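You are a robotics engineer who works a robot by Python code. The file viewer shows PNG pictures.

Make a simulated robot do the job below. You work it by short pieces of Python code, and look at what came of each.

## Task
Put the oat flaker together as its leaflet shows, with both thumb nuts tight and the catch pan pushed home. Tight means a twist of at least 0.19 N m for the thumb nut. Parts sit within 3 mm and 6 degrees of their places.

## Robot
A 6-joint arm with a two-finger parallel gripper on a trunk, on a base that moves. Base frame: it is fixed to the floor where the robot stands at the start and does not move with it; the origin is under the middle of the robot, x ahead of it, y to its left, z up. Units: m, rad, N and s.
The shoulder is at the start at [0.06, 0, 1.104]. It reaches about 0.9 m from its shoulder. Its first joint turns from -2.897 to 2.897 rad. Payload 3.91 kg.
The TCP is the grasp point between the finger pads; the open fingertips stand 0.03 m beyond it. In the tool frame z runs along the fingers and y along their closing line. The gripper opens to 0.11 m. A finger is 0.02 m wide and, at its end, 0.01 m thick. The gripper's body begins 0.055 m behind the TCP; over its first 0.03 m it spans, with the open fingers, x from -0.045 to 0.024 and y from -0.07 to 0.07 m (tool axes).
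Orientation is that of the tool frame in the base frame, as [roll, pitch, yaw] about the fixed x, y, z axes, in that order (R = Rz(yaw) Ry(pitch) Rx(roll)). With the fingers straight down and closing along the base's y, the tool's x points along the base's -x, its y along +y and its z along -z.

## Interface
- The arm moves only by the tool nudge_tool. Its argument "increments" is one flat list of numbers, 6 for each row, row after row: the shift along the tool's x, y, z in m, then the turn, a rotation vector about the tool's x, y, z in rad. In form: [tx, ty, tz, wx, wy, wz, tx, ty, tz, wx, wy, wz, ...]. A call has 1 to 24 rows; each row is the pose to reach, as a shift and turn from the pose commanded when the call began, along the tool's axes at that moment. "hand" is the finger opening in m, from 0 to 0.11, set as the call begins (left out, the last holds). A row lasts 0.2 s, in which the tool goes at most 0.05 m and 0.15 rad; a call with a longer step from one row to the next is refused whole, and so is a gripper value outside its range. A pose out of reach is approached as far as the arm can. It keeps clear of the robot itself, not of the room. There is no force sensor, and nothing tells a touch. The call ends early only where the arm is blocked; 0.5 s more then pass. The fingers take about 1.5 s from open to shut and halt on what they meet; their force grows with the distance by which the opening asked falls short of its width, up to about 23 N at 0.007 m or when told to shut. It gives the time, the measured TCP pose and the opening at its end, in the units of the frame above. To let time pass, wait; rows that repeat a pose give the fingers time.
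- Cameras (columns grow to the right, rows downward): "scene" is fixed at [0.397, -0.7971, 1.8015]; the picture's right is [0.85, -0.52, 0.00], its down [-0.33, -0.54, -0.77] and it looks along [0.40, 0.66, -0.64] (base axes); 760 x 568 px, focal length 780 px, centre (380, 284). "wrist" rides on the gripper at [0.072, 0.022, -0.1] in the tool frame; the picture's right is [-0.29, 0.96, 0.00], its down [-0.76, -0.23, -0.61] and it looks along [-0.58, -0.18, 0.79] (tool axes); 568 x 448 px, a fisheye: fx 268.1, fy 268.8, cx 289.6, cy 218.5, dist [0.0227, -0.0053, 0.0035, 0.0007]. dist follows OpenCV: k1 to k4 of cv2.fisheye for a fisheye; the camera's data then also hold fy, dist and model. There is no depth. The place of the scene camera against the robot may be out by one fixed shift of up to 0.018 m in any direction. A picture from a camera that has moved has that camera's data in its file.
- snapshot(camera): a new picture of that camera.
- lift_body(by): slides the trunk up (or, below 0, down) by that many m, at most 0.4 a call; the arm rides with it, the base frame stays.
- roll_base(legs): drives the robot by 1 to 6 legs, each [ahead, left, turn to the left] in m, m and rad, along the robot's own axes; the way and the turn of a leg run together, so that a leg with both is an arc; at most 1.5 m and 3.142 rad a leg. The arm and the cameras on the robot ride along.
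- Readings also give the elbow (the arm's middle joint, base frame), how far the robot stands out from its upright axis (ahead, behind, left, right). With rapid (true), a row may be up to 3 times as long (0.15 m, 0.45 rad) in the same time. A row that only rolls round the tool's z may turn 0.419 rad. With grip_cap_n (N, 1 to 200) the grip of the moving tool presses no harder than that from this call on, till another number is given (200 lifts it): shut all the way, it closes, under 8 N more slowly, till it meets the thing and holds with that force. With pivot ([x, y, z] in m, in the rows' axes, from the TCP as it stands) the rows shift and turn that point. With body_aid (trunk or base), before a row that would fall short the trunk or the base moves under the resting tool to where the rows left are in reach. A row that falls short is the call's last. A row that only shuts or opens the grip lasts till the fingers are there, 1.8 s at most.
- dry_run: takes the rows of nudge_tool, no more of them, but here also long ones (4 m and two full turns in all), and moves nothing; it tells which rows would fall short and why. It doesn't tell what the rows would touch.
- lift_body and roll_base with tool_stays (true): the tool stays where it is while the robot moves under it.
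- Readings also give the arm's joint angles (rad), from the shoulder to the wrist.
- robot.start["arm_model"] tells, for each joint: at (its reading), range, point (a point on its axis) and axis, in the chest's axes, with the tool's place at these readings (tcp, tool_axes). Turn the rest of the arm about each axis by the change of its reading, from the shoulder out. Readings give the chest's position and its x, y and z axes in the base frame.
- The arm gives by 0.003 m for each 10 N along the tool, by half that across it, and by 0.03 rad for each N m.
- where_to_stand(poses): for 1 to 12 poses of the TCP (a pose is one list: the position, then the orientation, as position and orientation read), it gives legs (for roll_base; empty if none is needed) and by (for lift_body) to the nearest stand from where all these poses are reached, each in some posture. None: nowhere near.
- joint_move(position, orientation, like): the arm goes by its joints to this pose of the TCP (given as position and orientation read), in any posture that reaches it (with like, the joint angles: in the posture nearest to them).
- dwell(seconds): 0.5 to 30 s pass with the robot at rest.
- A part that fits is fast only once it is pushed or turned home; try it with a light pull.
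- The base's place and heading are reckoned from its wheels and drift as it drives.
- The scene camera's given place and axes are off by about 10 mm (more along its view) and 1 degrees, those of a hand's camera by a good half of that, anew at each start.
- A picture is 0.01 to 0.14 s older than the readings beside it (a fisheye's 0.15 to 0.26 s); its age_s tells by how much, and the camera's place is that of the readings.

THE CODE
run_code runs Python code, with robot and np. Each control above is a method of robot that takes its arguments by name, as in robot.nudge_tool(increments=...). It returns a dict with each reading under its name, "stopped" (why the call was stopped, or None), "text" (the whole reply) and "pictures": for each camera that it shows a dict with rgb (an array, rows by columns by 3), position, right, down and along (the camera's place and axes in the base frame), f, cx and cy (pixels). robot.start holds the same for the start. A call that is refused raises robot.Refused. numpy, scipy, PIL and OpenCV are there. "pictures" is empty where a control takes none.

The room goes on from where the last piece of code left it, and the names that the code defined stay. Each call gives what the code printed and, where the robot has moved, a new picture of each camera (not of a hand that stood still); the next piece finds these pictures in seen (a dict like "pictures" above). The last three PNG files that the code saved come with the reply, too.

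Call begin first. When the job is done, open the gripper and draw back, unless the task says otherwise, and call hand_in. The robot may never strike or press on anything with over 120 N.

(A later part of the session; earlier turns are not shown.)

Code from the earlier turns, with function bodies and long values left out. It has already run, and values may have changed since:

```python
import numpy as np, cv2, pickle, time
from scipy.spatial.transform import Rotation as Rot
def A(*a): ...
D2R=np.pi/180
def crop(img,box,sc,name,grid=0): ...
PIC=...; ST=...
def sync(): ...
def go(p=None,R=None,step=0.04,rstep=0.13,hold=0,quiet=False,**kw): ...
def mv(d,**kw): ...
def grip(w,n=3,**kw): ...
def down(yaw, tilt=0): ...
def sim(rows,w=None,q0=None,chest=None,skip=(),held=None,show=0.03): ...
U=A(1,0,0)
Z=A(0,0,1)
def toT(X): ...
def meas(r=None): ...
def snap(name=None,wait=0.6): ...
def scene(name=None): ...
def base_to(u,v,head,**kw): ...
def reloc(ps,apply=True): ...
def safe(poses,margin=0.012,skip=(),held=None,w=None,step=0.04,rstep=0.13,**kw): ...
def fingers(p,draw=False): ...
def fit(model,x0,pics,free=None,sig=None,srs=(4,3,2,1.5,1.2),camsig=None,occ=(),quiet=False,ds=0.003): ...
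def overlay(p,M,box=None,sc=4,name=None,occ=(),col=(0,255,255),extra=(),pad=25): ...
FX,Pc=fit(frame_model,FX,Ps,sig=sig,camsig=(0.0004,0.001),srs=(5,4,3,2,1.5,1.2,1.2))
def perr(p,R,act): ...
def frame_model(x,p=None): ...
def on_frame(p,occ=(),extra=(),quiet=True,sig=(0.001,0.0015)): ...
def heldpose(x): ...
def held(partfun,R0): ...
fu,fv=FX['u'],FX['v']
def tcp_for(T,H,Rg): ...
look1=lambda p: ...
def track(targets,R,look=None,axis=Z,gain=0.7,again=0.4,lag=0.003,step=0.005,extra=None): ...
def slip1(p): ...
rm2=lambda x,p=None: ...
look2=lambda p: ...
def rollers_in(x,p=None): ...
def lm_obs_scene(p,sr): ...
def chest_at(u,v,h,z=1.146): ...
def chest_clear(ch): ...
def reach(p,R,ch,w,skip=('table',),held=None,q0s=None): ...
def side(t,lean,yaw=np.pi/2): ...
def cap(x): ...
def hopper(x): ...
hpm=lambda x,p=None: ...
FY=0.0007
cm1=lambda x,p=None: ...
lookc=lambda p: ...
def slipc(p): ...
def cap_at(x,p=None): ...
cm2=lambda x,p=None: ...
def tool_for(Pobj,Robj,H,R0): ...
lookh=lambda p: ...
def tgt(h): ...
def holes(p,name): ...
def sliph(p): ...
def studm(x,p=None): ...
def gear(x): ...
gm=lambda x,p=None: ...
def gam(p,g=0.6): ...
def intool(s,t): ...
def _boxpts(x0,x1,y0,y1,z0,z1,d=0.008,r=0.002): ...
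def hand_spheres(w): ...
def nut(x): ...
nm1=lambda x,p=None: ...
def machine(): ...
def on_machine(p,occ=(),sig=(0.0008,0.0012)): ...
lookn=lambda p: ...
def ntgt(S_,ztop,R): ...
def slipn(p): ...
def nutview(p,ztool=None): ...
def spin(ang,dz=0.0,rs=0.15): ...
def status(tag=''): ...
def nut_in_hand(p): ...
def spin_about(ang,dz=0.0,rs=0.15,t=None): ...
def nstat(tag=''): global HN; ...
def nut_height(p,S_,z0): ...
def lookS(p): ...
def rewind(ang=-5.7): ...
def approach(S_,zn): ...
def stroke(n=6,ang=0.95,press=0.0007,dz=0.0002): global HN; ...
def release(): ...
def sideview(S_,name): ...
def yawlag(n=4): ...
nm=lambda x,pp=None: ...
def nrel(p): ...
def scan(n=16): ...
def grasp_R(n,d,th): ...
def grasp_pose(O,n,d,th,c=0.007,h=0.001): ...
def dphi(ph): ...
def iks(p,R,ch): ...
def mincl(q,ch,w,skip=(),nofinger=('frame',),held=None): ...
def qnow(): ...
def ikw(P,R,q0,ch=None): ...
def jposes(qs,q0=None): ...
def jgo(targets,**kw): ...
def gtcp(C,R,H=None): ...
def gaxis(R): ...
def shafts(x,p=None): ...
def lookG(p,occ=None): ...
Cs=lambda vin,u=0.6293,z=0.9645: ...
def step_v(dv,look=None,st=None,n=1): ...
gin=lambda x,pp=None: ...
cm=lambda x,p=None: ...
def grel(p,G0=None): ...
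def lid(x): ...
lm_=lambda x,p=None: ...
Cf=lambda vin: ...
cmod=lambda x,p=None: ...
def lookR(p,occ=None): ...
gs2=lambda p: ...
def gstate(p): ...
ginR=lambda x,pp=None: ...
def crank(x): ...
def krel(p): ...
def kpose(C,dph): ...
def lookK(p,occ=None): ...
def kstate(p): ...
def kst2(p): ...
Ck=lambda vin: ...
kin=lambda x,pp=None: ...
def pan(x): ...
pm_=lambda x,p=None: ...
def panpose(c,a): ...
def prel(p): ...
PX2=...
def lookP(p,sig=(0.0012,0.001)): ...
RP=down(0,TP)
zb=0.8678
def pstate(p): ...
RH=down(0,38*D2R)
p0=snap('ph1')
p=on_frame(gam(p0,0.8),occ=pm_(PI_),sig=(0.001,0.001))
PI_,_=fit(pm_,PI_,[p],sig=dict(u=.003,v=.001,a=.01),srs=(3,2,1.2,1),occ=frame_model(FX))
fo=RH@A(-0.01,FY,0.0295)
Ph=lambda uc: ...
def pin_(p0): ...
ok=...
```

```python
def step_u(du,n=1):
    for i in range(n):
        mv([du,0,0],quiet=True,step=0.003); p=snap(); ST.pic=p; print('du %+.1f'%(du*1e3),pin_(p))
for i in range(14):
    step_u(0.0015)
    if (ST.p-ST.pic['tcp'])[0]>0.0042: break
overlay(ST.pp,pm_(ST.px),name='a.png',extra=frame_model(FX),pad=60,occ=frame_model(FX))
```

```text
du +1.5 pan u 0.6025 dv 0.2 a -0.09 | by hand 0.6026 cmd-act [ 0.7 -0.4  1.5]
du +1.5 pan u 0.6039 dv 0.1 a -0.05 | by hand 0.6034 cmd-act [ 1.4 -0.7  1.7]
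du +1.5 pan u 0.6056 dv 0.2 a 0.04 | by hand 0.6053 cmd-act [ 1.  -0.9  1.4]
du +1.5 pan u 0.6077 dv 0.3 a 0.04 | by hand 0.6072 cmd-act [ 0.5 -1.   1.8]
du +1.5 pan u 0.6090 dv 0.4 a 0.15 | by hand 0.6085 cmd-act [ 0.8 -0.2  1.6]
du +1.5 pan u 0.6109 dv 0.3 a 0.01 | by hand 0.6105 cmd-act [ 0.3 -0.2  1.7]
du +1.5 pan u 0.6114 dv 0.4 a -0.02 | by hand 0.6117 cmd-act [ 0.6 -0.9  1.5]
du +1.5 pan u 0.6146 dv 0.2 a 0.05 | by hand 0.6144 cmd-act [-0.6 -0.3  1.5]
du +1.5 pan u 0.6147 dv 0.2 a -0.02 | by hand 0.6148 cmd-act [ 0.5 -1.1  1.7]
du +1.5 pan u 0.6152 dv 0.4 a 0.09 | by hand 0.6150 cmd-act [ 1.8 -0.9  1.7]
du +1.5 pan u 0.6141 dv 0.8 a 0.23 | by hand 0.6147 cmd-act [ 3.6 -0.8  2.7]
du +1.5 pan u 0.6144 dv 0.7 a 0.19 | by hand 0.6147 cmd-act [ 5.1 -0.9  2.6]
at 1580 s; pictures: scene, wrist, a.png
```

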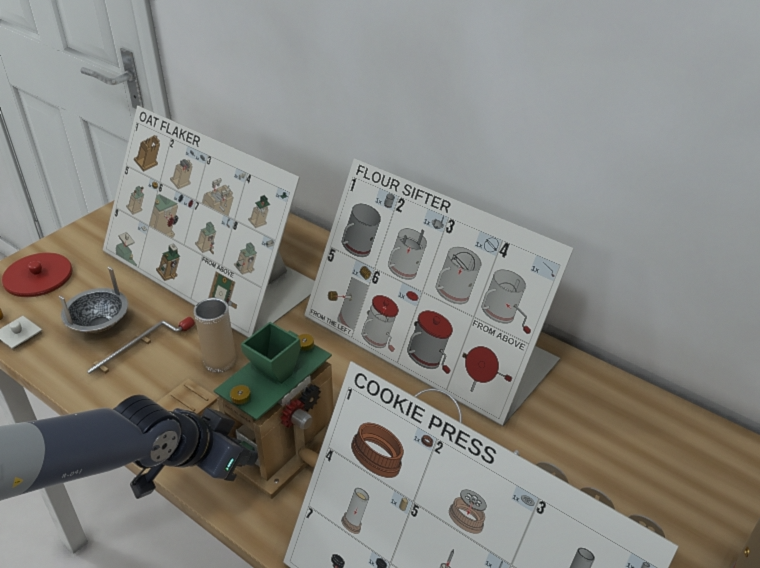

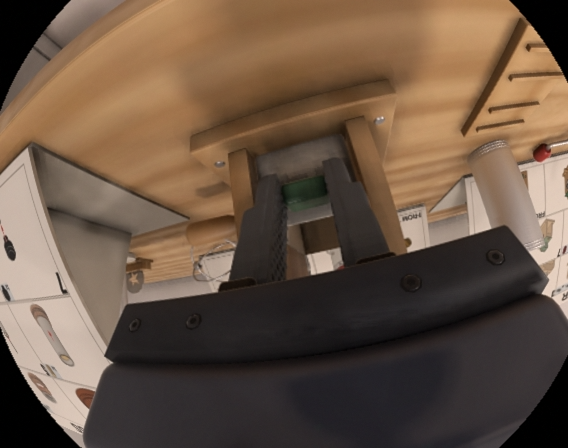

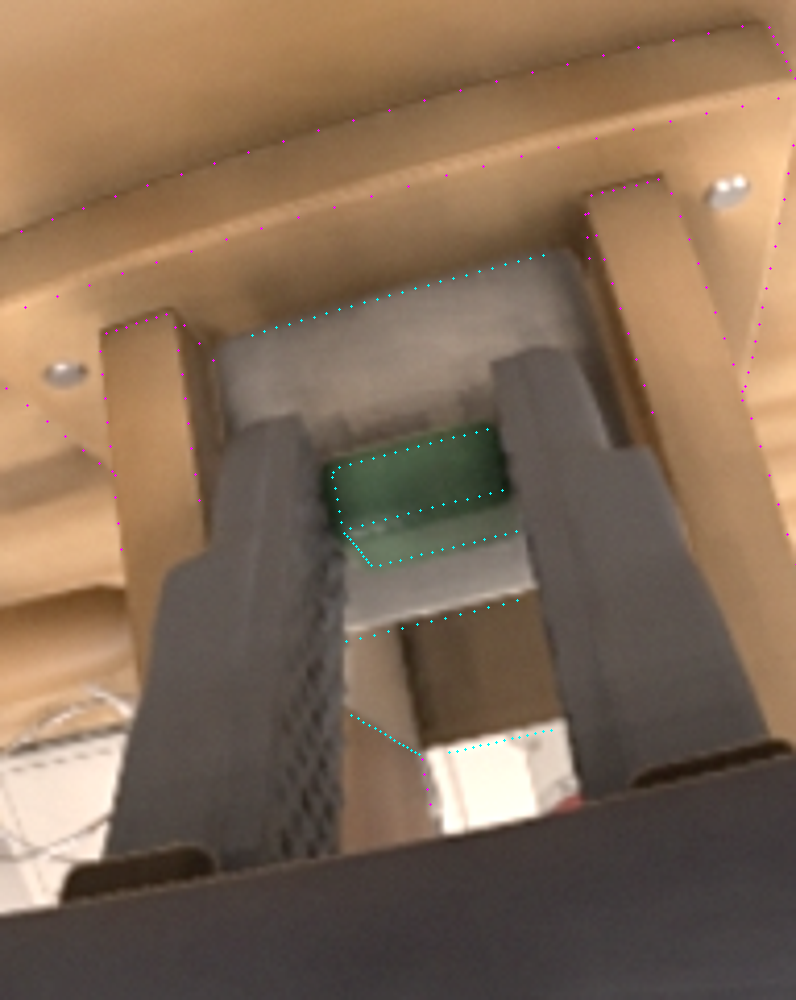

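```python
step_u(-0.0024,n=2)
for i in range(4):
    step_u(-0.0007)
    if (ST.p-ST.pic['tcp'])[0]<-0.0011: break
```

```text
du -2.4 pan u 0.6144 dv 0.7 a 0.06 | by hand 0.6147 cmd-act [ 2.7 -0.9  2.5]
du -2.4 pan u 0.6140 dv 0.5 a 0.14 | by hand 0.6141 cmd-act [ 0.9 -0.7  1.9]
du -0.7 pan u 0.6140 dv 0.5 a 0.04 | by hand 0.6141 cmd-act [ 0.2 -0.7  1.8]
du -0.7 pan u 0.6141 dv 0.3 a -0.13 | by hand 0.6138 cmd-act [-0.2 -1.2  1.7]
du -0.7 pan u 0.6132 dv -0.1 a -0.20 | by hand 0.6134 cmd-act [-0.5 -1.1  1.7]
du -0.7 pan u 0.6125 dv 0.2 a 0.05 | by hand 0.6122 cmd-act [ 0.  -0.4  1.6]
at 1586 s; pictures: scene, wrist
```

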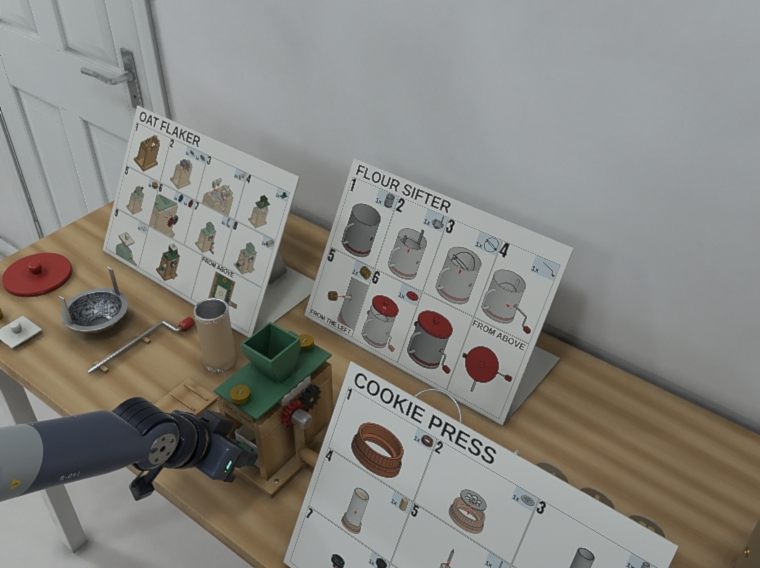

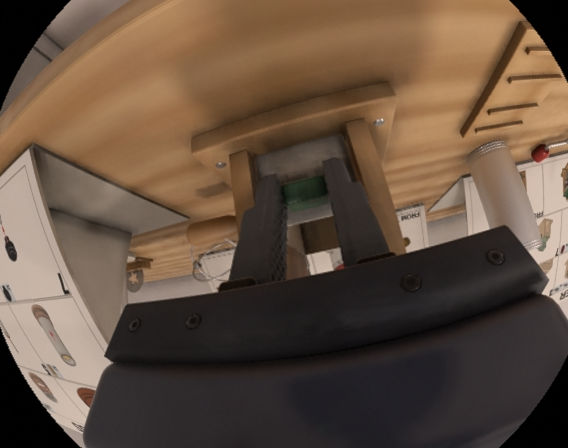

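```python
import inspect
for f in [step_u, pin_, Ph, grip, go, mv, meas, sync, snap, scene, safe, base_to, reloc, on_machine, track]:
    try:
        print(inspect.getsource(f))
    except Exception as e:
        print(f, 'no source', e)
print(ST.p, meas())
p=snap('now')
```

```text
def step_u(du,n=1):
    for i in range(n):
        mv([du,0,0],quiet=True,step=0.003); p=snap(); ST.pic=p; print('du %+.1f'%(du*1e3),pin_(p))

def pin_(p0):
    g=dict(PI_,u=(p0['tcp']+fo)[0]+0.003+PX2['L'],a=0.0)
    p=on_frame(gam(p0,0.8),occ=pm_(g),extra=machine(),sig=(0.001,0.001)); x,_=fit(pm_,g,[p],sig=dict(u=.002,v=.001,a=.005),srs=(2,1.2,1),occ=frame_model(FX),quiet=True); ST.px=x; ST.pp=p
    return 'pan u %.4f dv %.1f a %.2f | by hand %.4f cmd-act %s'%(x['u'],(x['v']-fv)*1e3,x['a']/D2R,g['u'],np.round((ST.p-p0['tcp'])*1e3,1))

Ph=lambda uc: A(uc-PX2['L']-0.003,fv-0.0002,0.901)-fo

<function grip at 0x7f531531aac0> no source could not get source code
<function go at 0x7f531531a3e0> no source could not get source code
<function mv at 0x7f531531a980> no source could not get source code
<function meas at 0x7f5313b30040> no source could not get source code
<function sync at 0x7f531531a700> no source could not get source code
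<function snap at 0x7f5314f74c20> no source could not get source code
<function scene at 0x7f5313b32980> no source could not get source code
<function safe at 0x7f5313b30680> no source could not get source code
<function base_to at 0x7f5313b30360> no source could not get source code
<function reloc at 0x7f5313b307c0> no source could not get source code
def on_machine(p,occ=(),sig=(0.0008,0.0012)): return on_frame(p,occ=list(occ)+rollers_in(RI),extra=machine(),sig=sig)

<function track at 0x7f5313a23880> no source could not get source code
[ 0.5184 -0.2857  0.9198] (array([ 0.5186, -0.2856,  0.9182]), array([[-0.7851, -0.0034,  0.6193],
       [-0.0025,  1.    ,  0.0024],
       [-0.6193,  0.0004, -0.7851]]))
at 1587 s; pictures: scene, wrist
```

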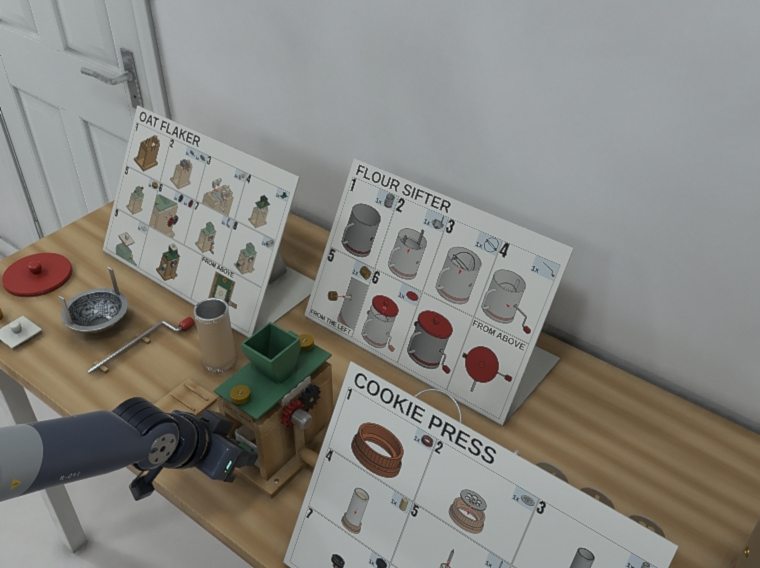

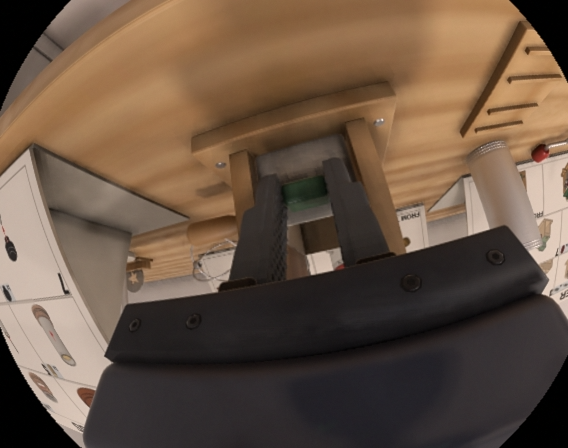

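```python
print(pin_(snap()))
step_u(-0.0007,3)
```

```text
pan u 0.6125 dv 0.6 a 0.19 | by hand 0.6121 cmd-act [ 0.1 -0.4  1.6]
du -0.7 pan u 0.6114 dv 0.5 a 0.19 | by hand 0.6110 cmd-act [ 0.5 -0.1  1.6]
du -0.7 pan u 0.6111 dv 0.4 a -0.08 | by hand 0.6106 cmd-act [ 0.2 -0.3  1.9]
du -0.7 pan u 0.6109 dv 0.4 a 0.01 | by hand 0.6105 cmd-act [-0.4 -0.3  2. ]
at 1590 s; pictures: scene, wrist
```

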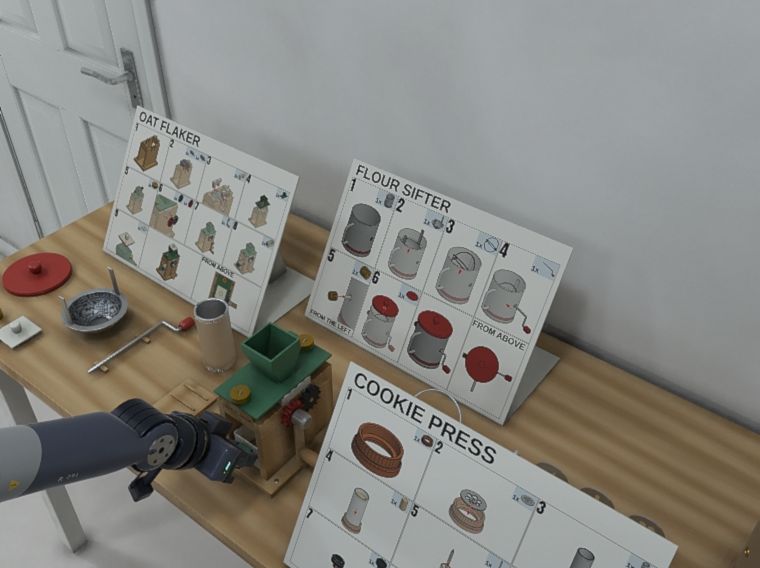

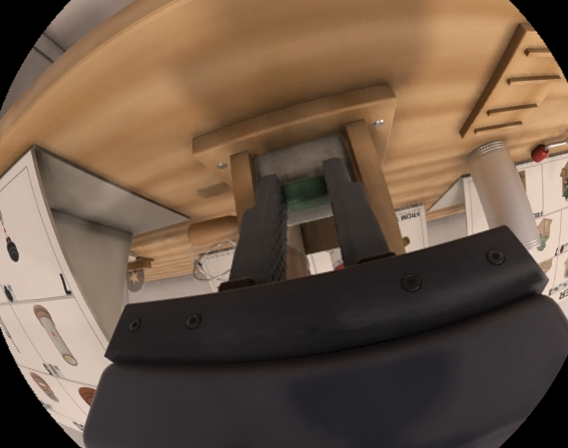

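```python
step_u(-0.0005,2)
print(fu,fv,PX2,FX)
```

```text
du -0.5 pan u 0.6104 dv 0.4 a 0.08 | by hand 0.6099 cmd-act [-0.3 -0.4  2.5]
du -0.5 pan u 0.6092 dv 0.7 a 0.24 | by hand 0.6088 cmd-act [ 0.3 -0.4  2.2]
0.6112591533714333 -0.28450397091072643 {'u': np.float64(0.7680457996902513), 'v': np.float64(-0.22872764679675664), 'z0': np.float64(0.8495459345045723), 'a': np.float64(1.5710625394576119), 'L': np.float64(0.06477941445300638), 'W': np.float64(0.0291694960107519), 'H': np.float64(0.05016250095213487), 'hl': np.float64(0.01688265032029431), 'hw': np.float64(0.01135931919808628), 'h0': np.float64(0.03249334908560348), 'h1': np.float64(0.04074725637508672)} {'u': np.float64(0.6112591533714333), 'v': np.float64(-0.28450397091072643), 'a': np.float64(-0.00013978448654319587), 'zt': np.float64(0.9847784928523869), 'L': np.float64(0.07458598777579785), 'wi': np.float64(0.03002594864414627), 'wo': np.float64(0.041953264469803075), 'sl': np.float64(0.01795426354683005), 'sw': np.float64(0.010635697868681723), 'zs': np.float64(0.9593601486335298), 'zb': np.float64(0.8647835148932196), 'bi': np.float64(0.05605549974342707), 'zl': np.float64(0.965957690178836), 'zm': np.float64(0.999011919273039), 'st': np.float64(0.0652565060836065), 'zst': np.float64(1.017314471832158), 'rs': np.float64(0.002168984348319304), 'pv': np.float64(0.03577208467006146), 'zp': np.float64(0.9919999220353751), 'rp': np.float64(0.002903611107500106), 'bL': np.float64(0.08732151391204758), 'bW': np.float64(0.060862865524255544), 'z0': np.float64(0.8514160885455251)}
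at 1592 s; pictures: scene, wrist
```

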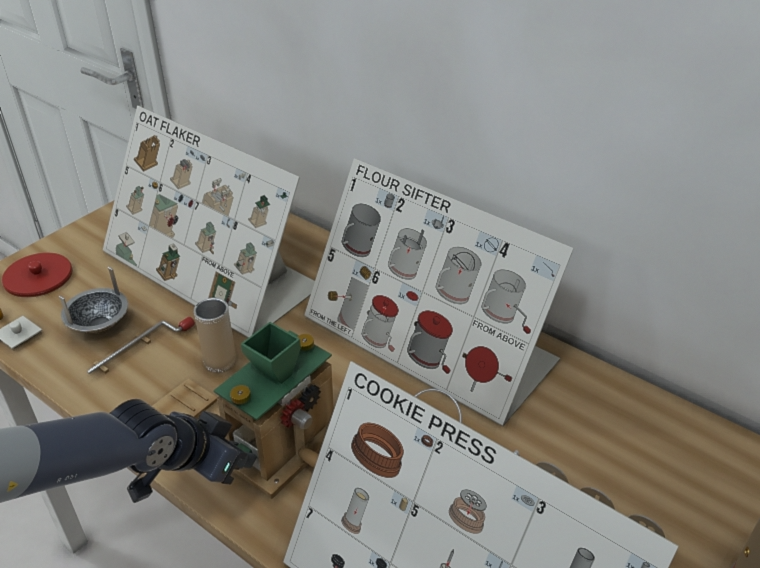

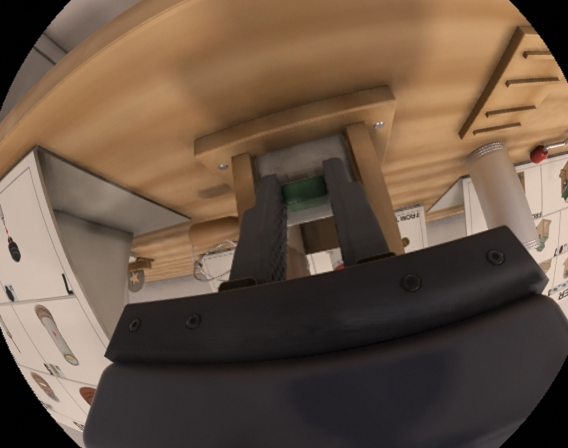

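View /workdir/runs/start0/La.png

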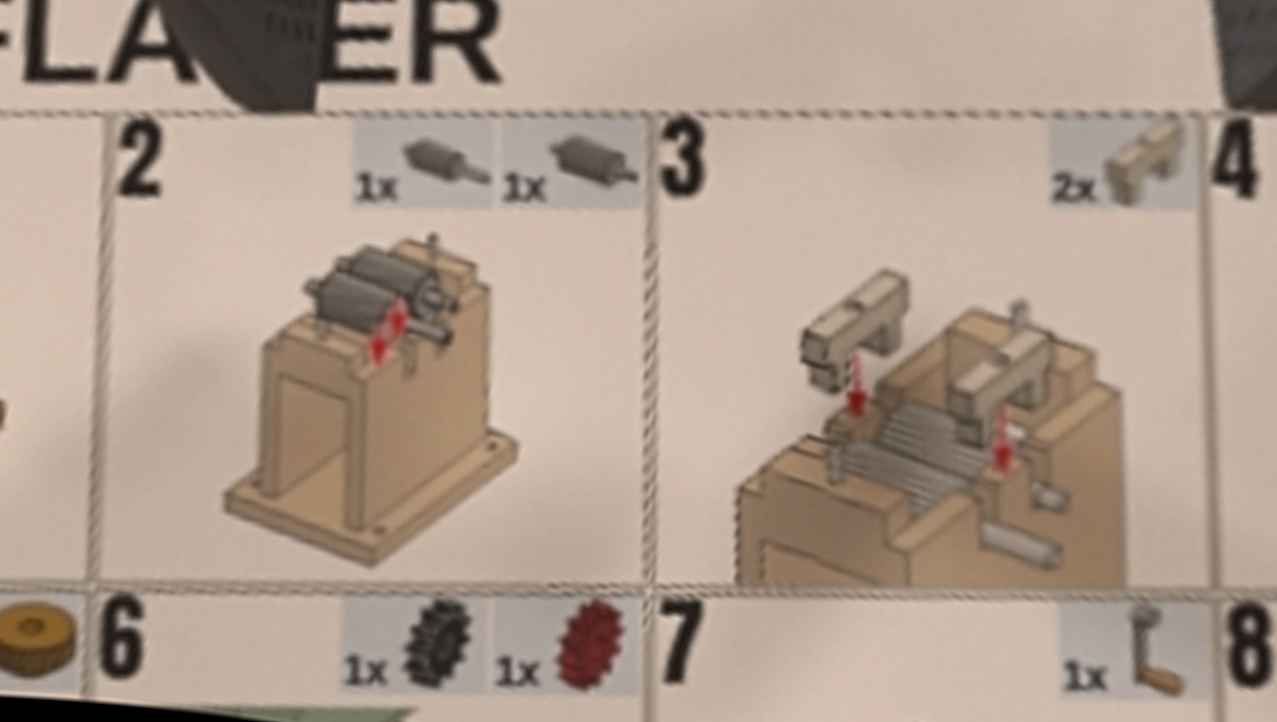

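View /workdir/runs/start0/Lb.png

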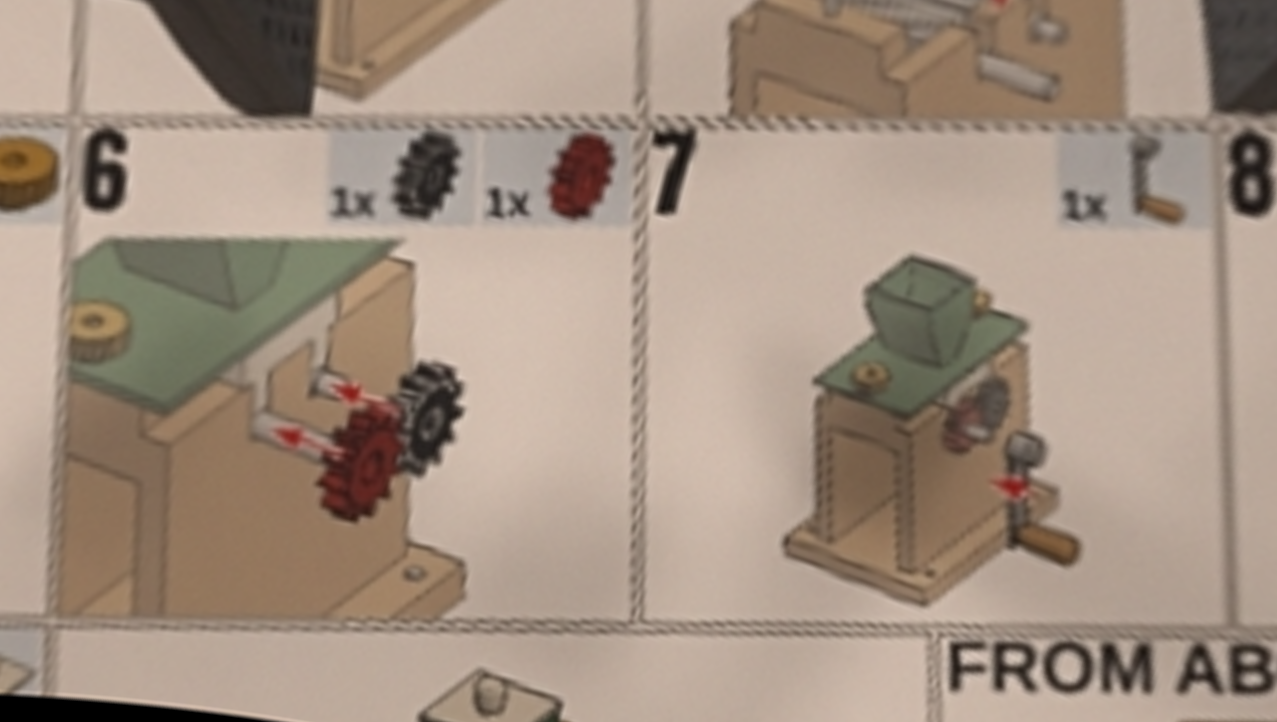

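View /workdir/runs/start0/Lc.png

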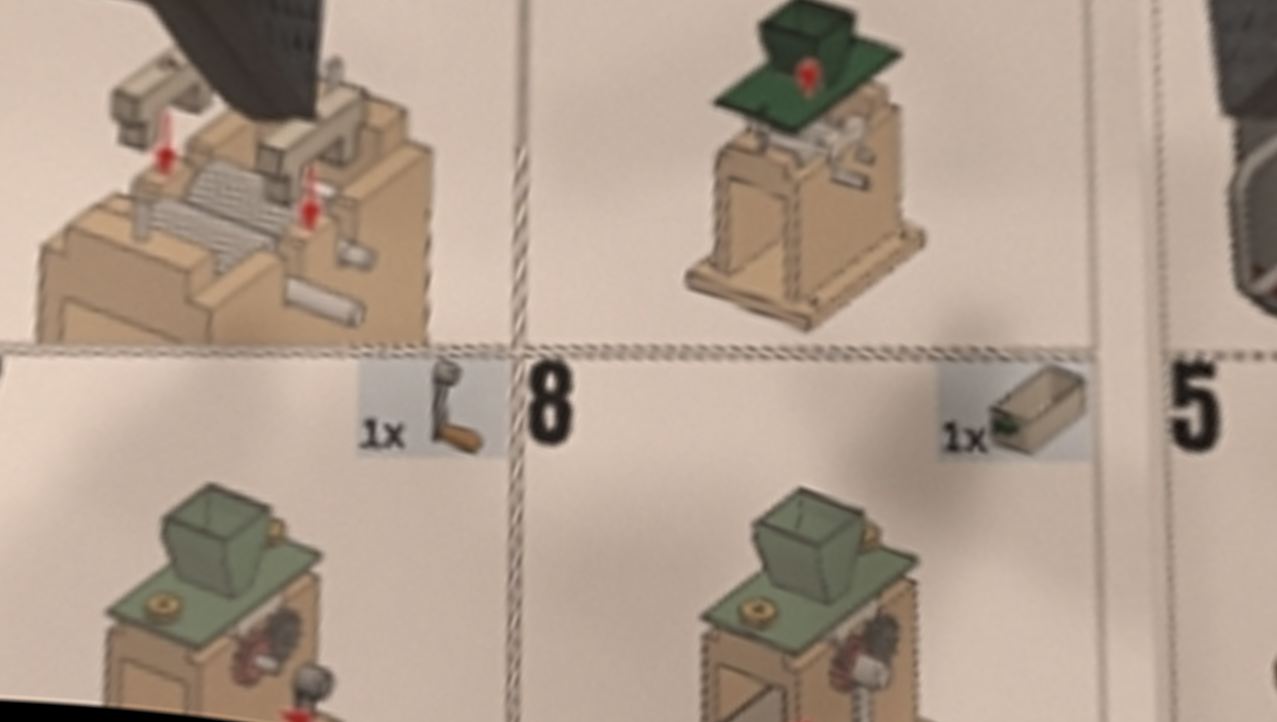

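View /workdir/runs/start0/Ld.png

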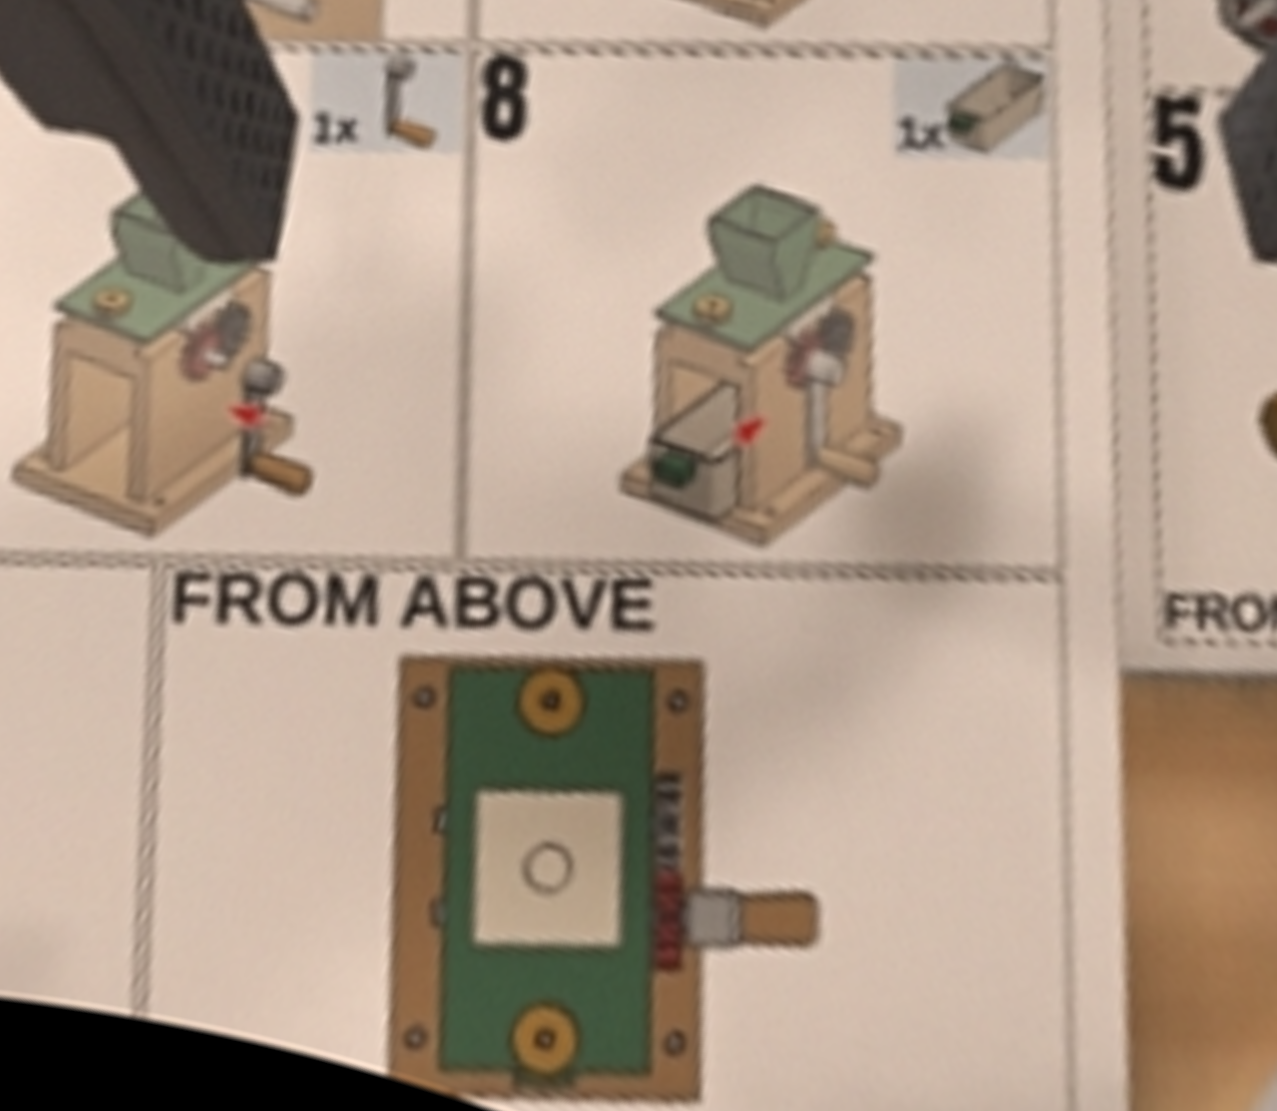

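View /workdir/runs/start0/Le.png

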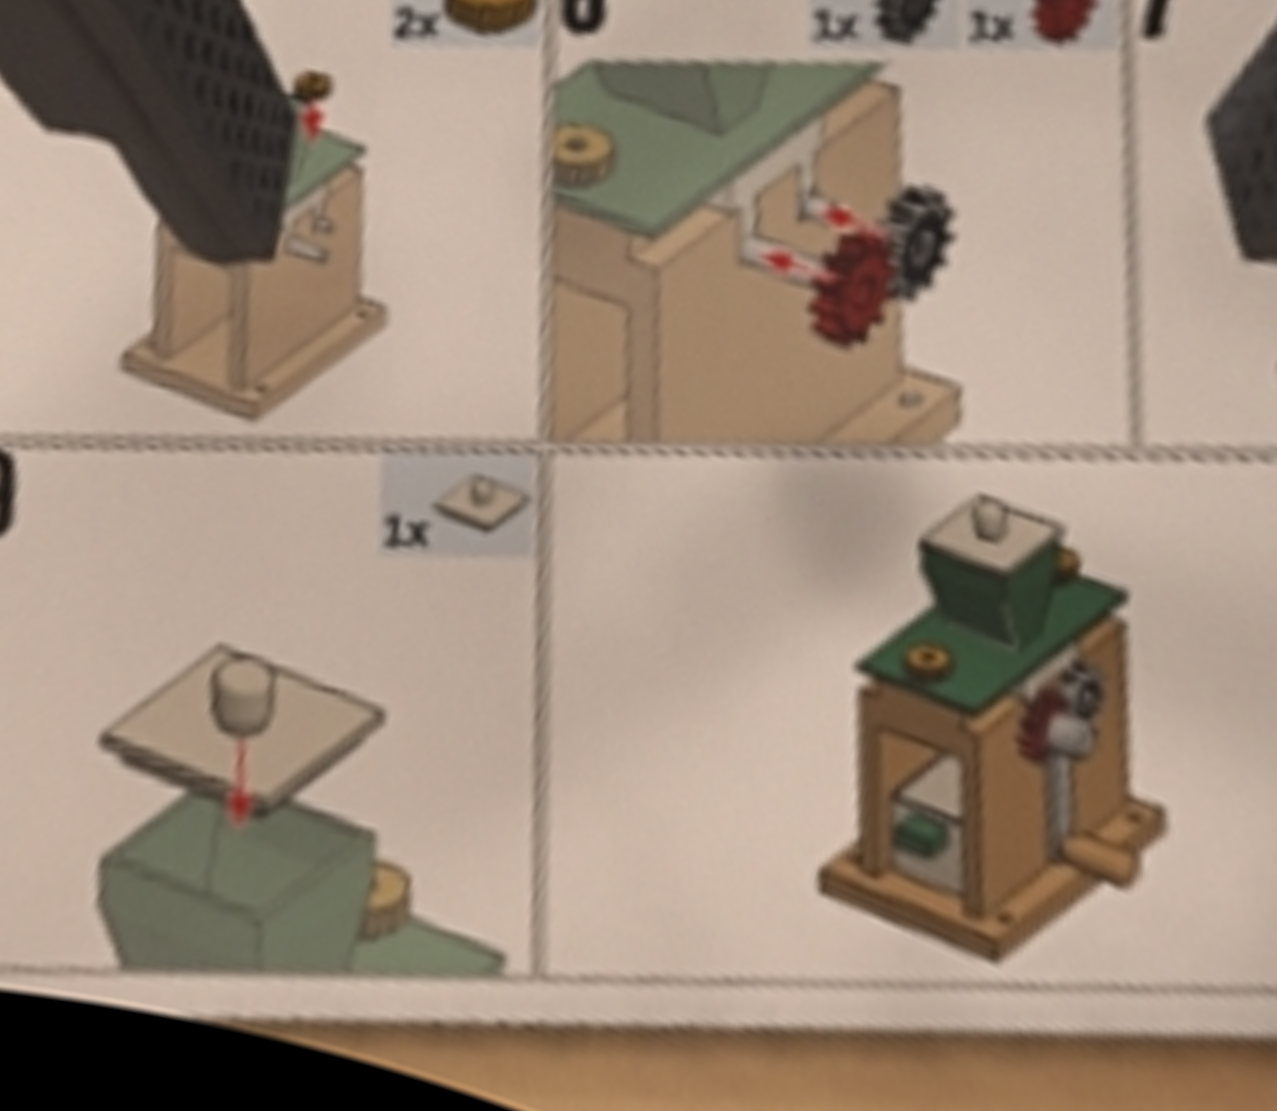

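```python
step_u(0.0008,10)
```

```text
du +0.8 pan u 0.6092 dv 0.7 a 0.21 | by hand 0.6089 cmd-act [ 1.  -0.2  1.7]
du +0.8 pan u 0.6095 dv 0.6 a 0.25 | by hand 0.6093 cmd-act [1.4 0.1 1.6]
du +0.8 pan u 0.6110 dv 0.6 a 0.13 | by hand 0.6107 cmd-act [ 0.8 -0.9  1.6]
du +0.8 pan u 0.6111 dv 0.6 a 0.16 | by hand 0.6107 cmd-act [ 1.6 -0.9  1.6]
du +0.8 pan u 0.6119 dv 0.6 a 0.29 | by hand 0.6119 cmd-act [ 1.2 -0.4  1.9]
du +0.8 pan u 0.6120 dv 0.7 a 0.19 | by hand 0.6121 cmd-act [ 1.8 -0.3  1.9]
du +0.8 pan u 0.6129 dv 0.7 a 0.24 | by hand 0.6131 cmd-act [ 1.6 -0.3  2. ]
du +0.8 pan u 0.6139 dv 0.6 a 0.31 | by hand 0.6142 cmd-act [ 1.3 -0.3  2.2]
du +0.8 pan u 0.6143 dv 0.6 a 0.25 | by hand 0.6145 cmd-act [ 1.8 -0.4  2. ]
du +0.8 pan u 0.6143 dv 0.8 a 0.28 | by hand 0.6147 cmd-act [ 2.3 -0.4  2.1]
at 1602 s; pictures: scene, wrist
```

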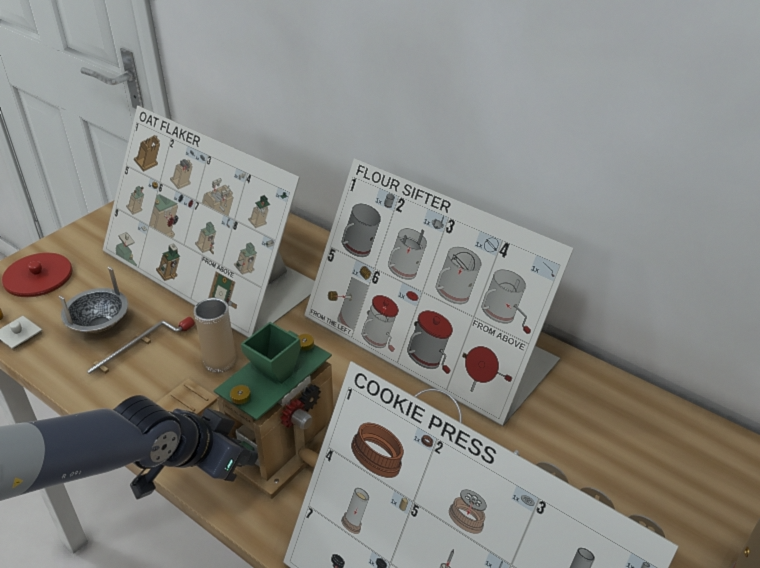

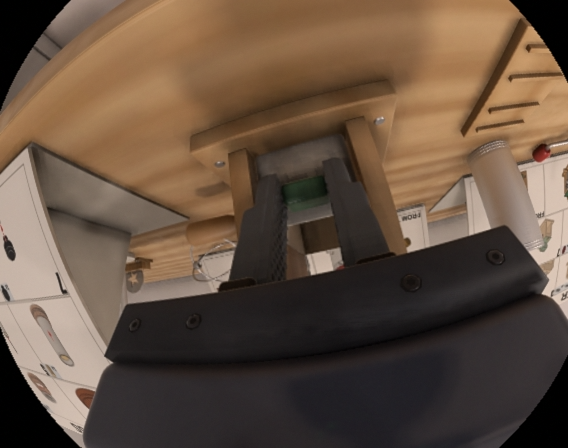

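```python
def st_(tag=''):
    p=snap(); ST.pic=p; print(tag,'act',np.round(p['tcp']*1e3,1),'rot',np.round(Rot.from_matrix(p['R']@ST.R.T).as_rotvec()/D2R,2),'w',p['w'],pin_(p))
st_()
for i in range(3):
    mv([0,0,-0.0007],quiet=True); st_('dz -0.7')
overlay(ST.pp,pm_(ST.px),box=(180,80,420,280),sc=5,name='a.png',occ=frame_model(FX),extra=frame_model(FX))
```

```text
act [ 520.9 -285.3  917.7] rot [ 0.18 -0.05  0.06] w 0.0235 pan u 0.6143 dv 0.7 a 0.31 | by hand 0.6147 cmd-act [ 2.3 -0.4  2.1]
dz -0.7 act [ 521.2 -285.6  917.5] rot [ 0.19 -0.06  0.02] w 0.0235 pan u 0.6144 dv 0.7 a 0.25 | by hand 0.6150 cmd-act [ 2.1 -0.1  1.6]
dz -0.7 act [ 521.2 -285.6  917.6] rot [ 0.21 -0.11  0.01] w 0.0235 pan u 0.6145 dv 0.7 a 0.13 | by hand 0.6151 cmd-act [ 2.  -0.1  0.8]
dz -0.7 act [ 521.1 -285.6  917.4] rot [ 0.19 -0.18 -0.02] w 0.0235 pan u 0.6142 dv 0.4 a 0.19 | by hand 0.6149 cmd-act [ 2.2 -0.1  0.3]
at 1606 s; pictures: scene, wrist, a.png
```

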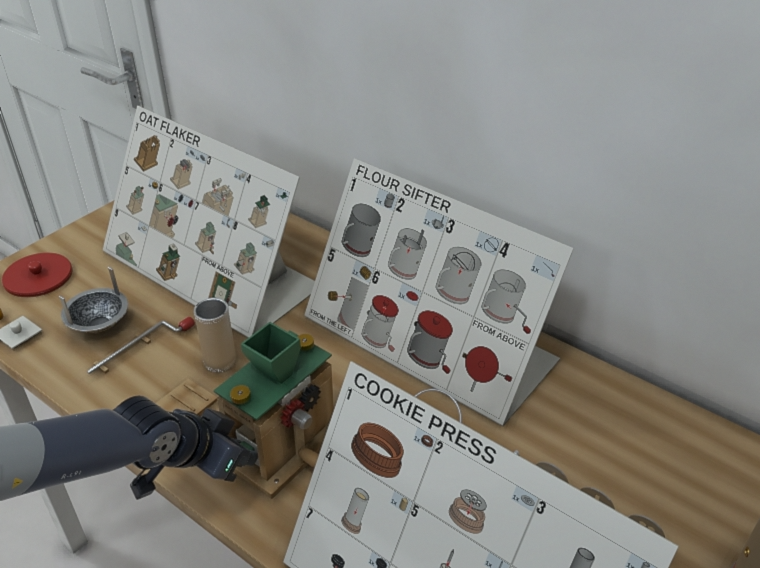

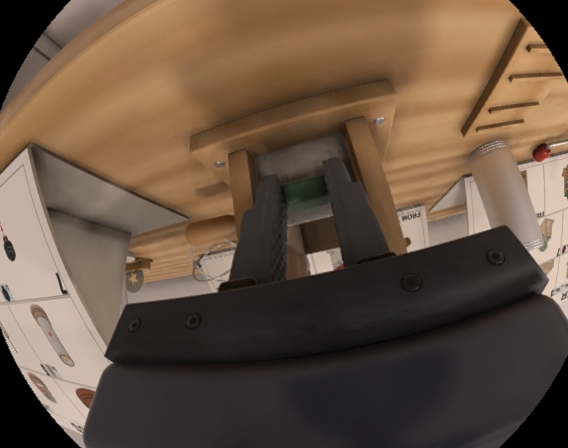

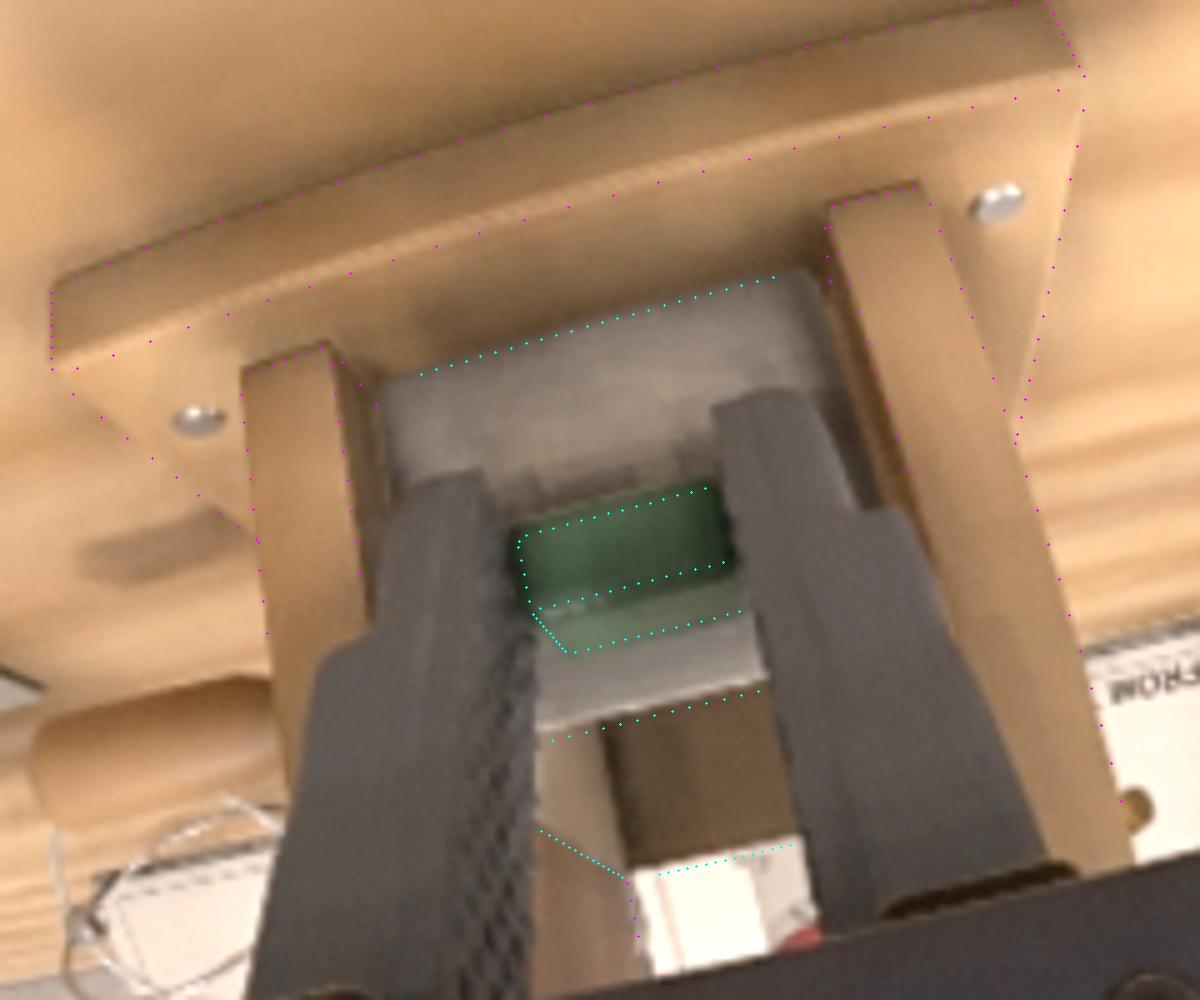

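```python
mv([-0.001,0,0.0014],quiet=True); st_('relax')
for i in range(4):
    mv([0,0,0.0007],quiet=True); st_('dz +0.7')
    if ST.pic['tcp'][2]>0.9187: break
```

```text
relax act [ 521.  -285.6  917.4] rot [ 0.19 -0.22 -0.02] w 0.0235 pan u 0.6143 dv 0.5 a 0.17 | by hand 0.6149 cmd-act [ 1.2 -0.1  1.7]
dz +0.7 act [ 521.2 -285.8  917.6] rot [ 0.15 -0.14  0.1 ] w 0.0235 pan u 0.6144 dv 0.6 a 0.19 | by hand 0.6150 cmd-act [1.1 0.1 2.2]
dz +0.7 act [ 521.5 -285.5  917.4] rot [ 0.19 -0.08  0.09] w 0.0235 pan u 0.6146 dv 0.7 a 0.18 | by hand 0.6153 cmd-act [ 0.7 -0.2  3.1]
dz +0.7 act [ 521.5 -285.5  917.4] rot [ 0.16 -0.08  0.12] w 0.0235 pan u 0.6146 dv 0.7 a 0.23 | by hand 0.6154 cmd-act [ 0.7 -0.2  3.8]
dz +0.7 act [ 521.8 -285.3  917.8] rot [ 0.19 -0.04  0.16] w 0.0235 pan u 0.6153 dv 0.4 a 0.13 | by hand 0.6156 cmd-act [ 0.5 -0.4  4.1]
at 1611 s; pictures: scene, wrist
```

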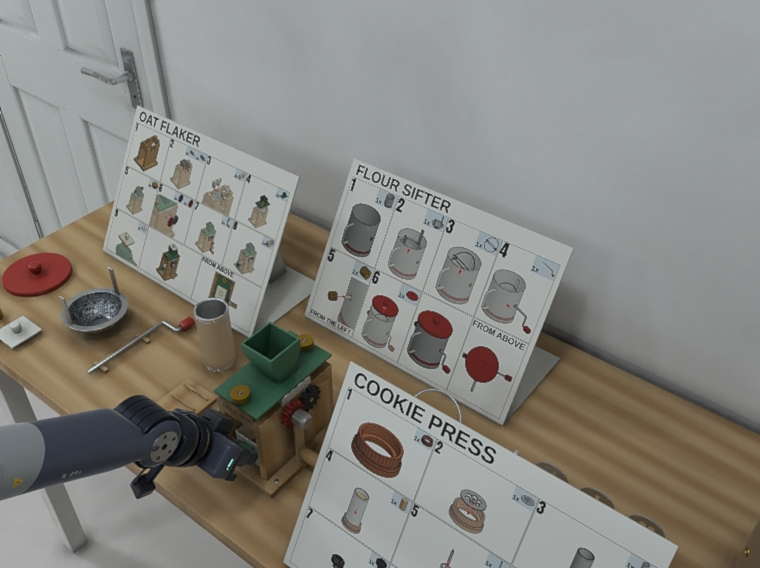

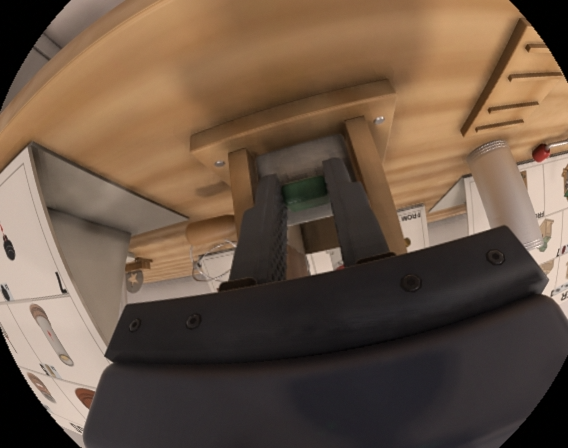

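```python
mv([0,0,-0.0032],quiet=True); st_('level')
for i in range(4):
    mv([0.0015,0,0],quiet=True,step=0.003); st_('push')
r=robot.dwell(seconds=1.0); ST.last=r; st_('held')
```

```text
level act [ 521.5 -285.9  917.2] rot [ 0.24 -0.22  0.1 ] w 0.0235 pan u 0.6145 dv 0.5 a 0.23 | by hand 0.6153 cmd-act [0.8 0.2 1.5]
push act [ 521.4 -286.   917.3] rot [ 0.21 -0.12  0.13] w 0.0235 pan u 0.6144 dv 0.5 a 0.24 | by hand 0.6152 cmd-act [2.4 0.3 1.4]
push act [ 521.5 -285.9  917.1] rot [ 0.23 -0.09  0.08] w 0.0235 pan u 0.6143 dv 0.6 a 0.23 | by hand 0.6153 cmd-act [3.8 0.2 1.6]
push act [ 521.7 -285.9  917.5] rot [ 0.28 -0.09  0.11] w 0.0235 pan u 0.6147 dv 0.7 a 0.17 | by hand 0.6155 cmd-act [5.1 0.2 1.2]
push act [ 521.6 -285.2  918. ] rot [0.26 0.1  0.07] w 0.0235 pan u 0.6155 dv 0.5 a 0.10 | by hand 0.6154 cmd-act [ 6.7 -0.5  0.7]
held act [ 521.6 -285.2  917.9] rot [ 0.25  0.11 -0.03] w 0.0235 pan u 0.6153 dv 0.4 a 0.09 | by hand 0.6154 cmd-act [ 6.7 -0.4  0.8]
at 1618 s; pictures: scene, wrist
```

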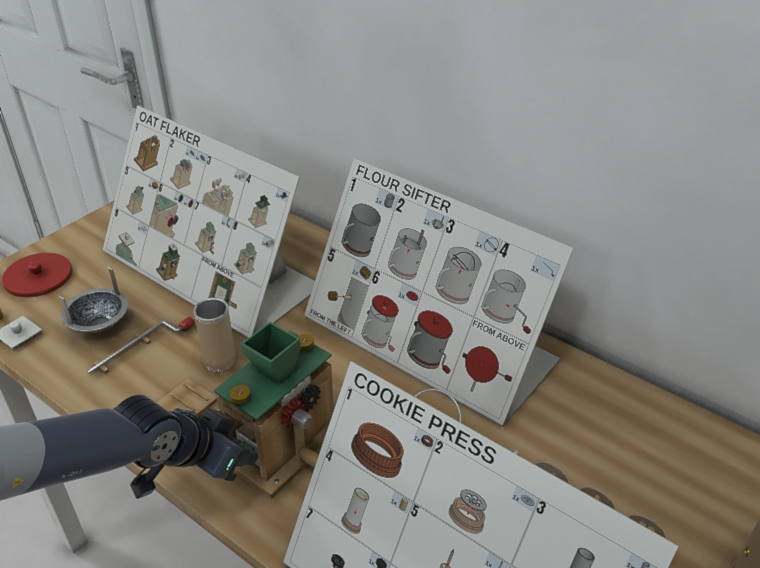

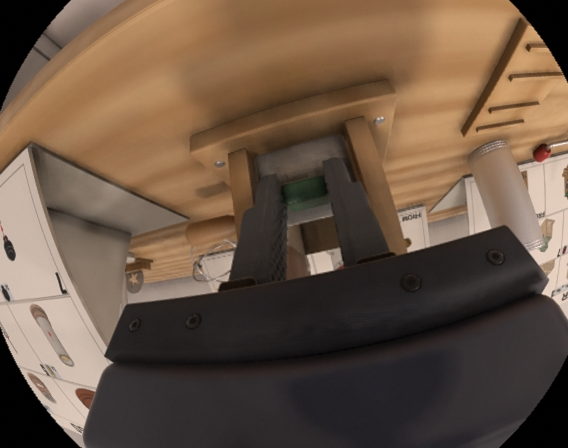

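```python
mv([-0.0055,0,0],quiet=True,step=0.003); st_('relax')
overlay(ST.pic,fingers(ST.pic,True),box=(180,80,420,280),sc=5,name='b.png') if False else None
grip(0.031,n=5); st_('open')
mv([-0.012,0,0],step=0.004,quiet=True); p=snap('po1')
mv([-0.02,0,0.005],step=0.008); p=snap('po2')
for nm in['po1','po2']:
    p=on_frame(gam(PIC[nm],0.8),occ=pm_(ST.px),extra=machine(),sig=(0.001,0.001)); PIC[nm+'f']=p
overlay(PIC['po2f'],pm_(dict(ST.px,u=0.6145)),box=(180,80,420,280),sc=5,name='a.png',occ=frame_model(FX),extra=frame_model(FX))
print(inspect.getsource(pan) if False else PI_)
```

```text
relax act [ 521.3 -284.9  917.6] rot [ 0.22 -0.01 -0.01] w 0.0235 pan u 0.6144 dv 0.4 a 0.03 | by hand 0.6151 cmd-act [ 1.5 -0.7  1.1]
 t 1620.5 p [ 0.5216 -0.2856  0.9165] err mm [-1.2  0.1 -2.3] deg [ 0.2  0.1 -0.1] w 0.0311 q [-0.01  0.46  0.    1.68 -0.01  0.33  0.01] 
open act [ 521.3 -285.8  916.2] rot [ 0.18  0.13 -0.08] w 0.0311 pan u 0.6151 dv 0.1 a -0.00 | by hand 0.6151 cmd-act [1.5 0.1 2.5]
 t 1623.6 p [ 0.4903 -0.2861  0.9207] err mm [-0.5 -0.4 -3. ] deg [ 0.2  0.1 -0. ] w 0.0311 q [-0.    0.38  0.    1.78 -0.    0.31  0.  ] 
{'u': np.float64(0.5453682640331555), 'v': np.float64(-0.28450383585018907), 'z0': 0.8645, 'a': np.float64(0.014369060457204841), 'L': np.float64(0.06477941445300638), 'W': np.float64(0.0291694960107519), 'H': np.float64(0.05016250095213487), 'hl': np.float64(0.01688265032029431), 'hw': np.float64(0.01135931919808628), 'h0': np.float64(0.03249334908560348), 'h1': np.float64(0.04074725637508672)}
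at 1624 s; pictures: scene, wrist, a.png
```

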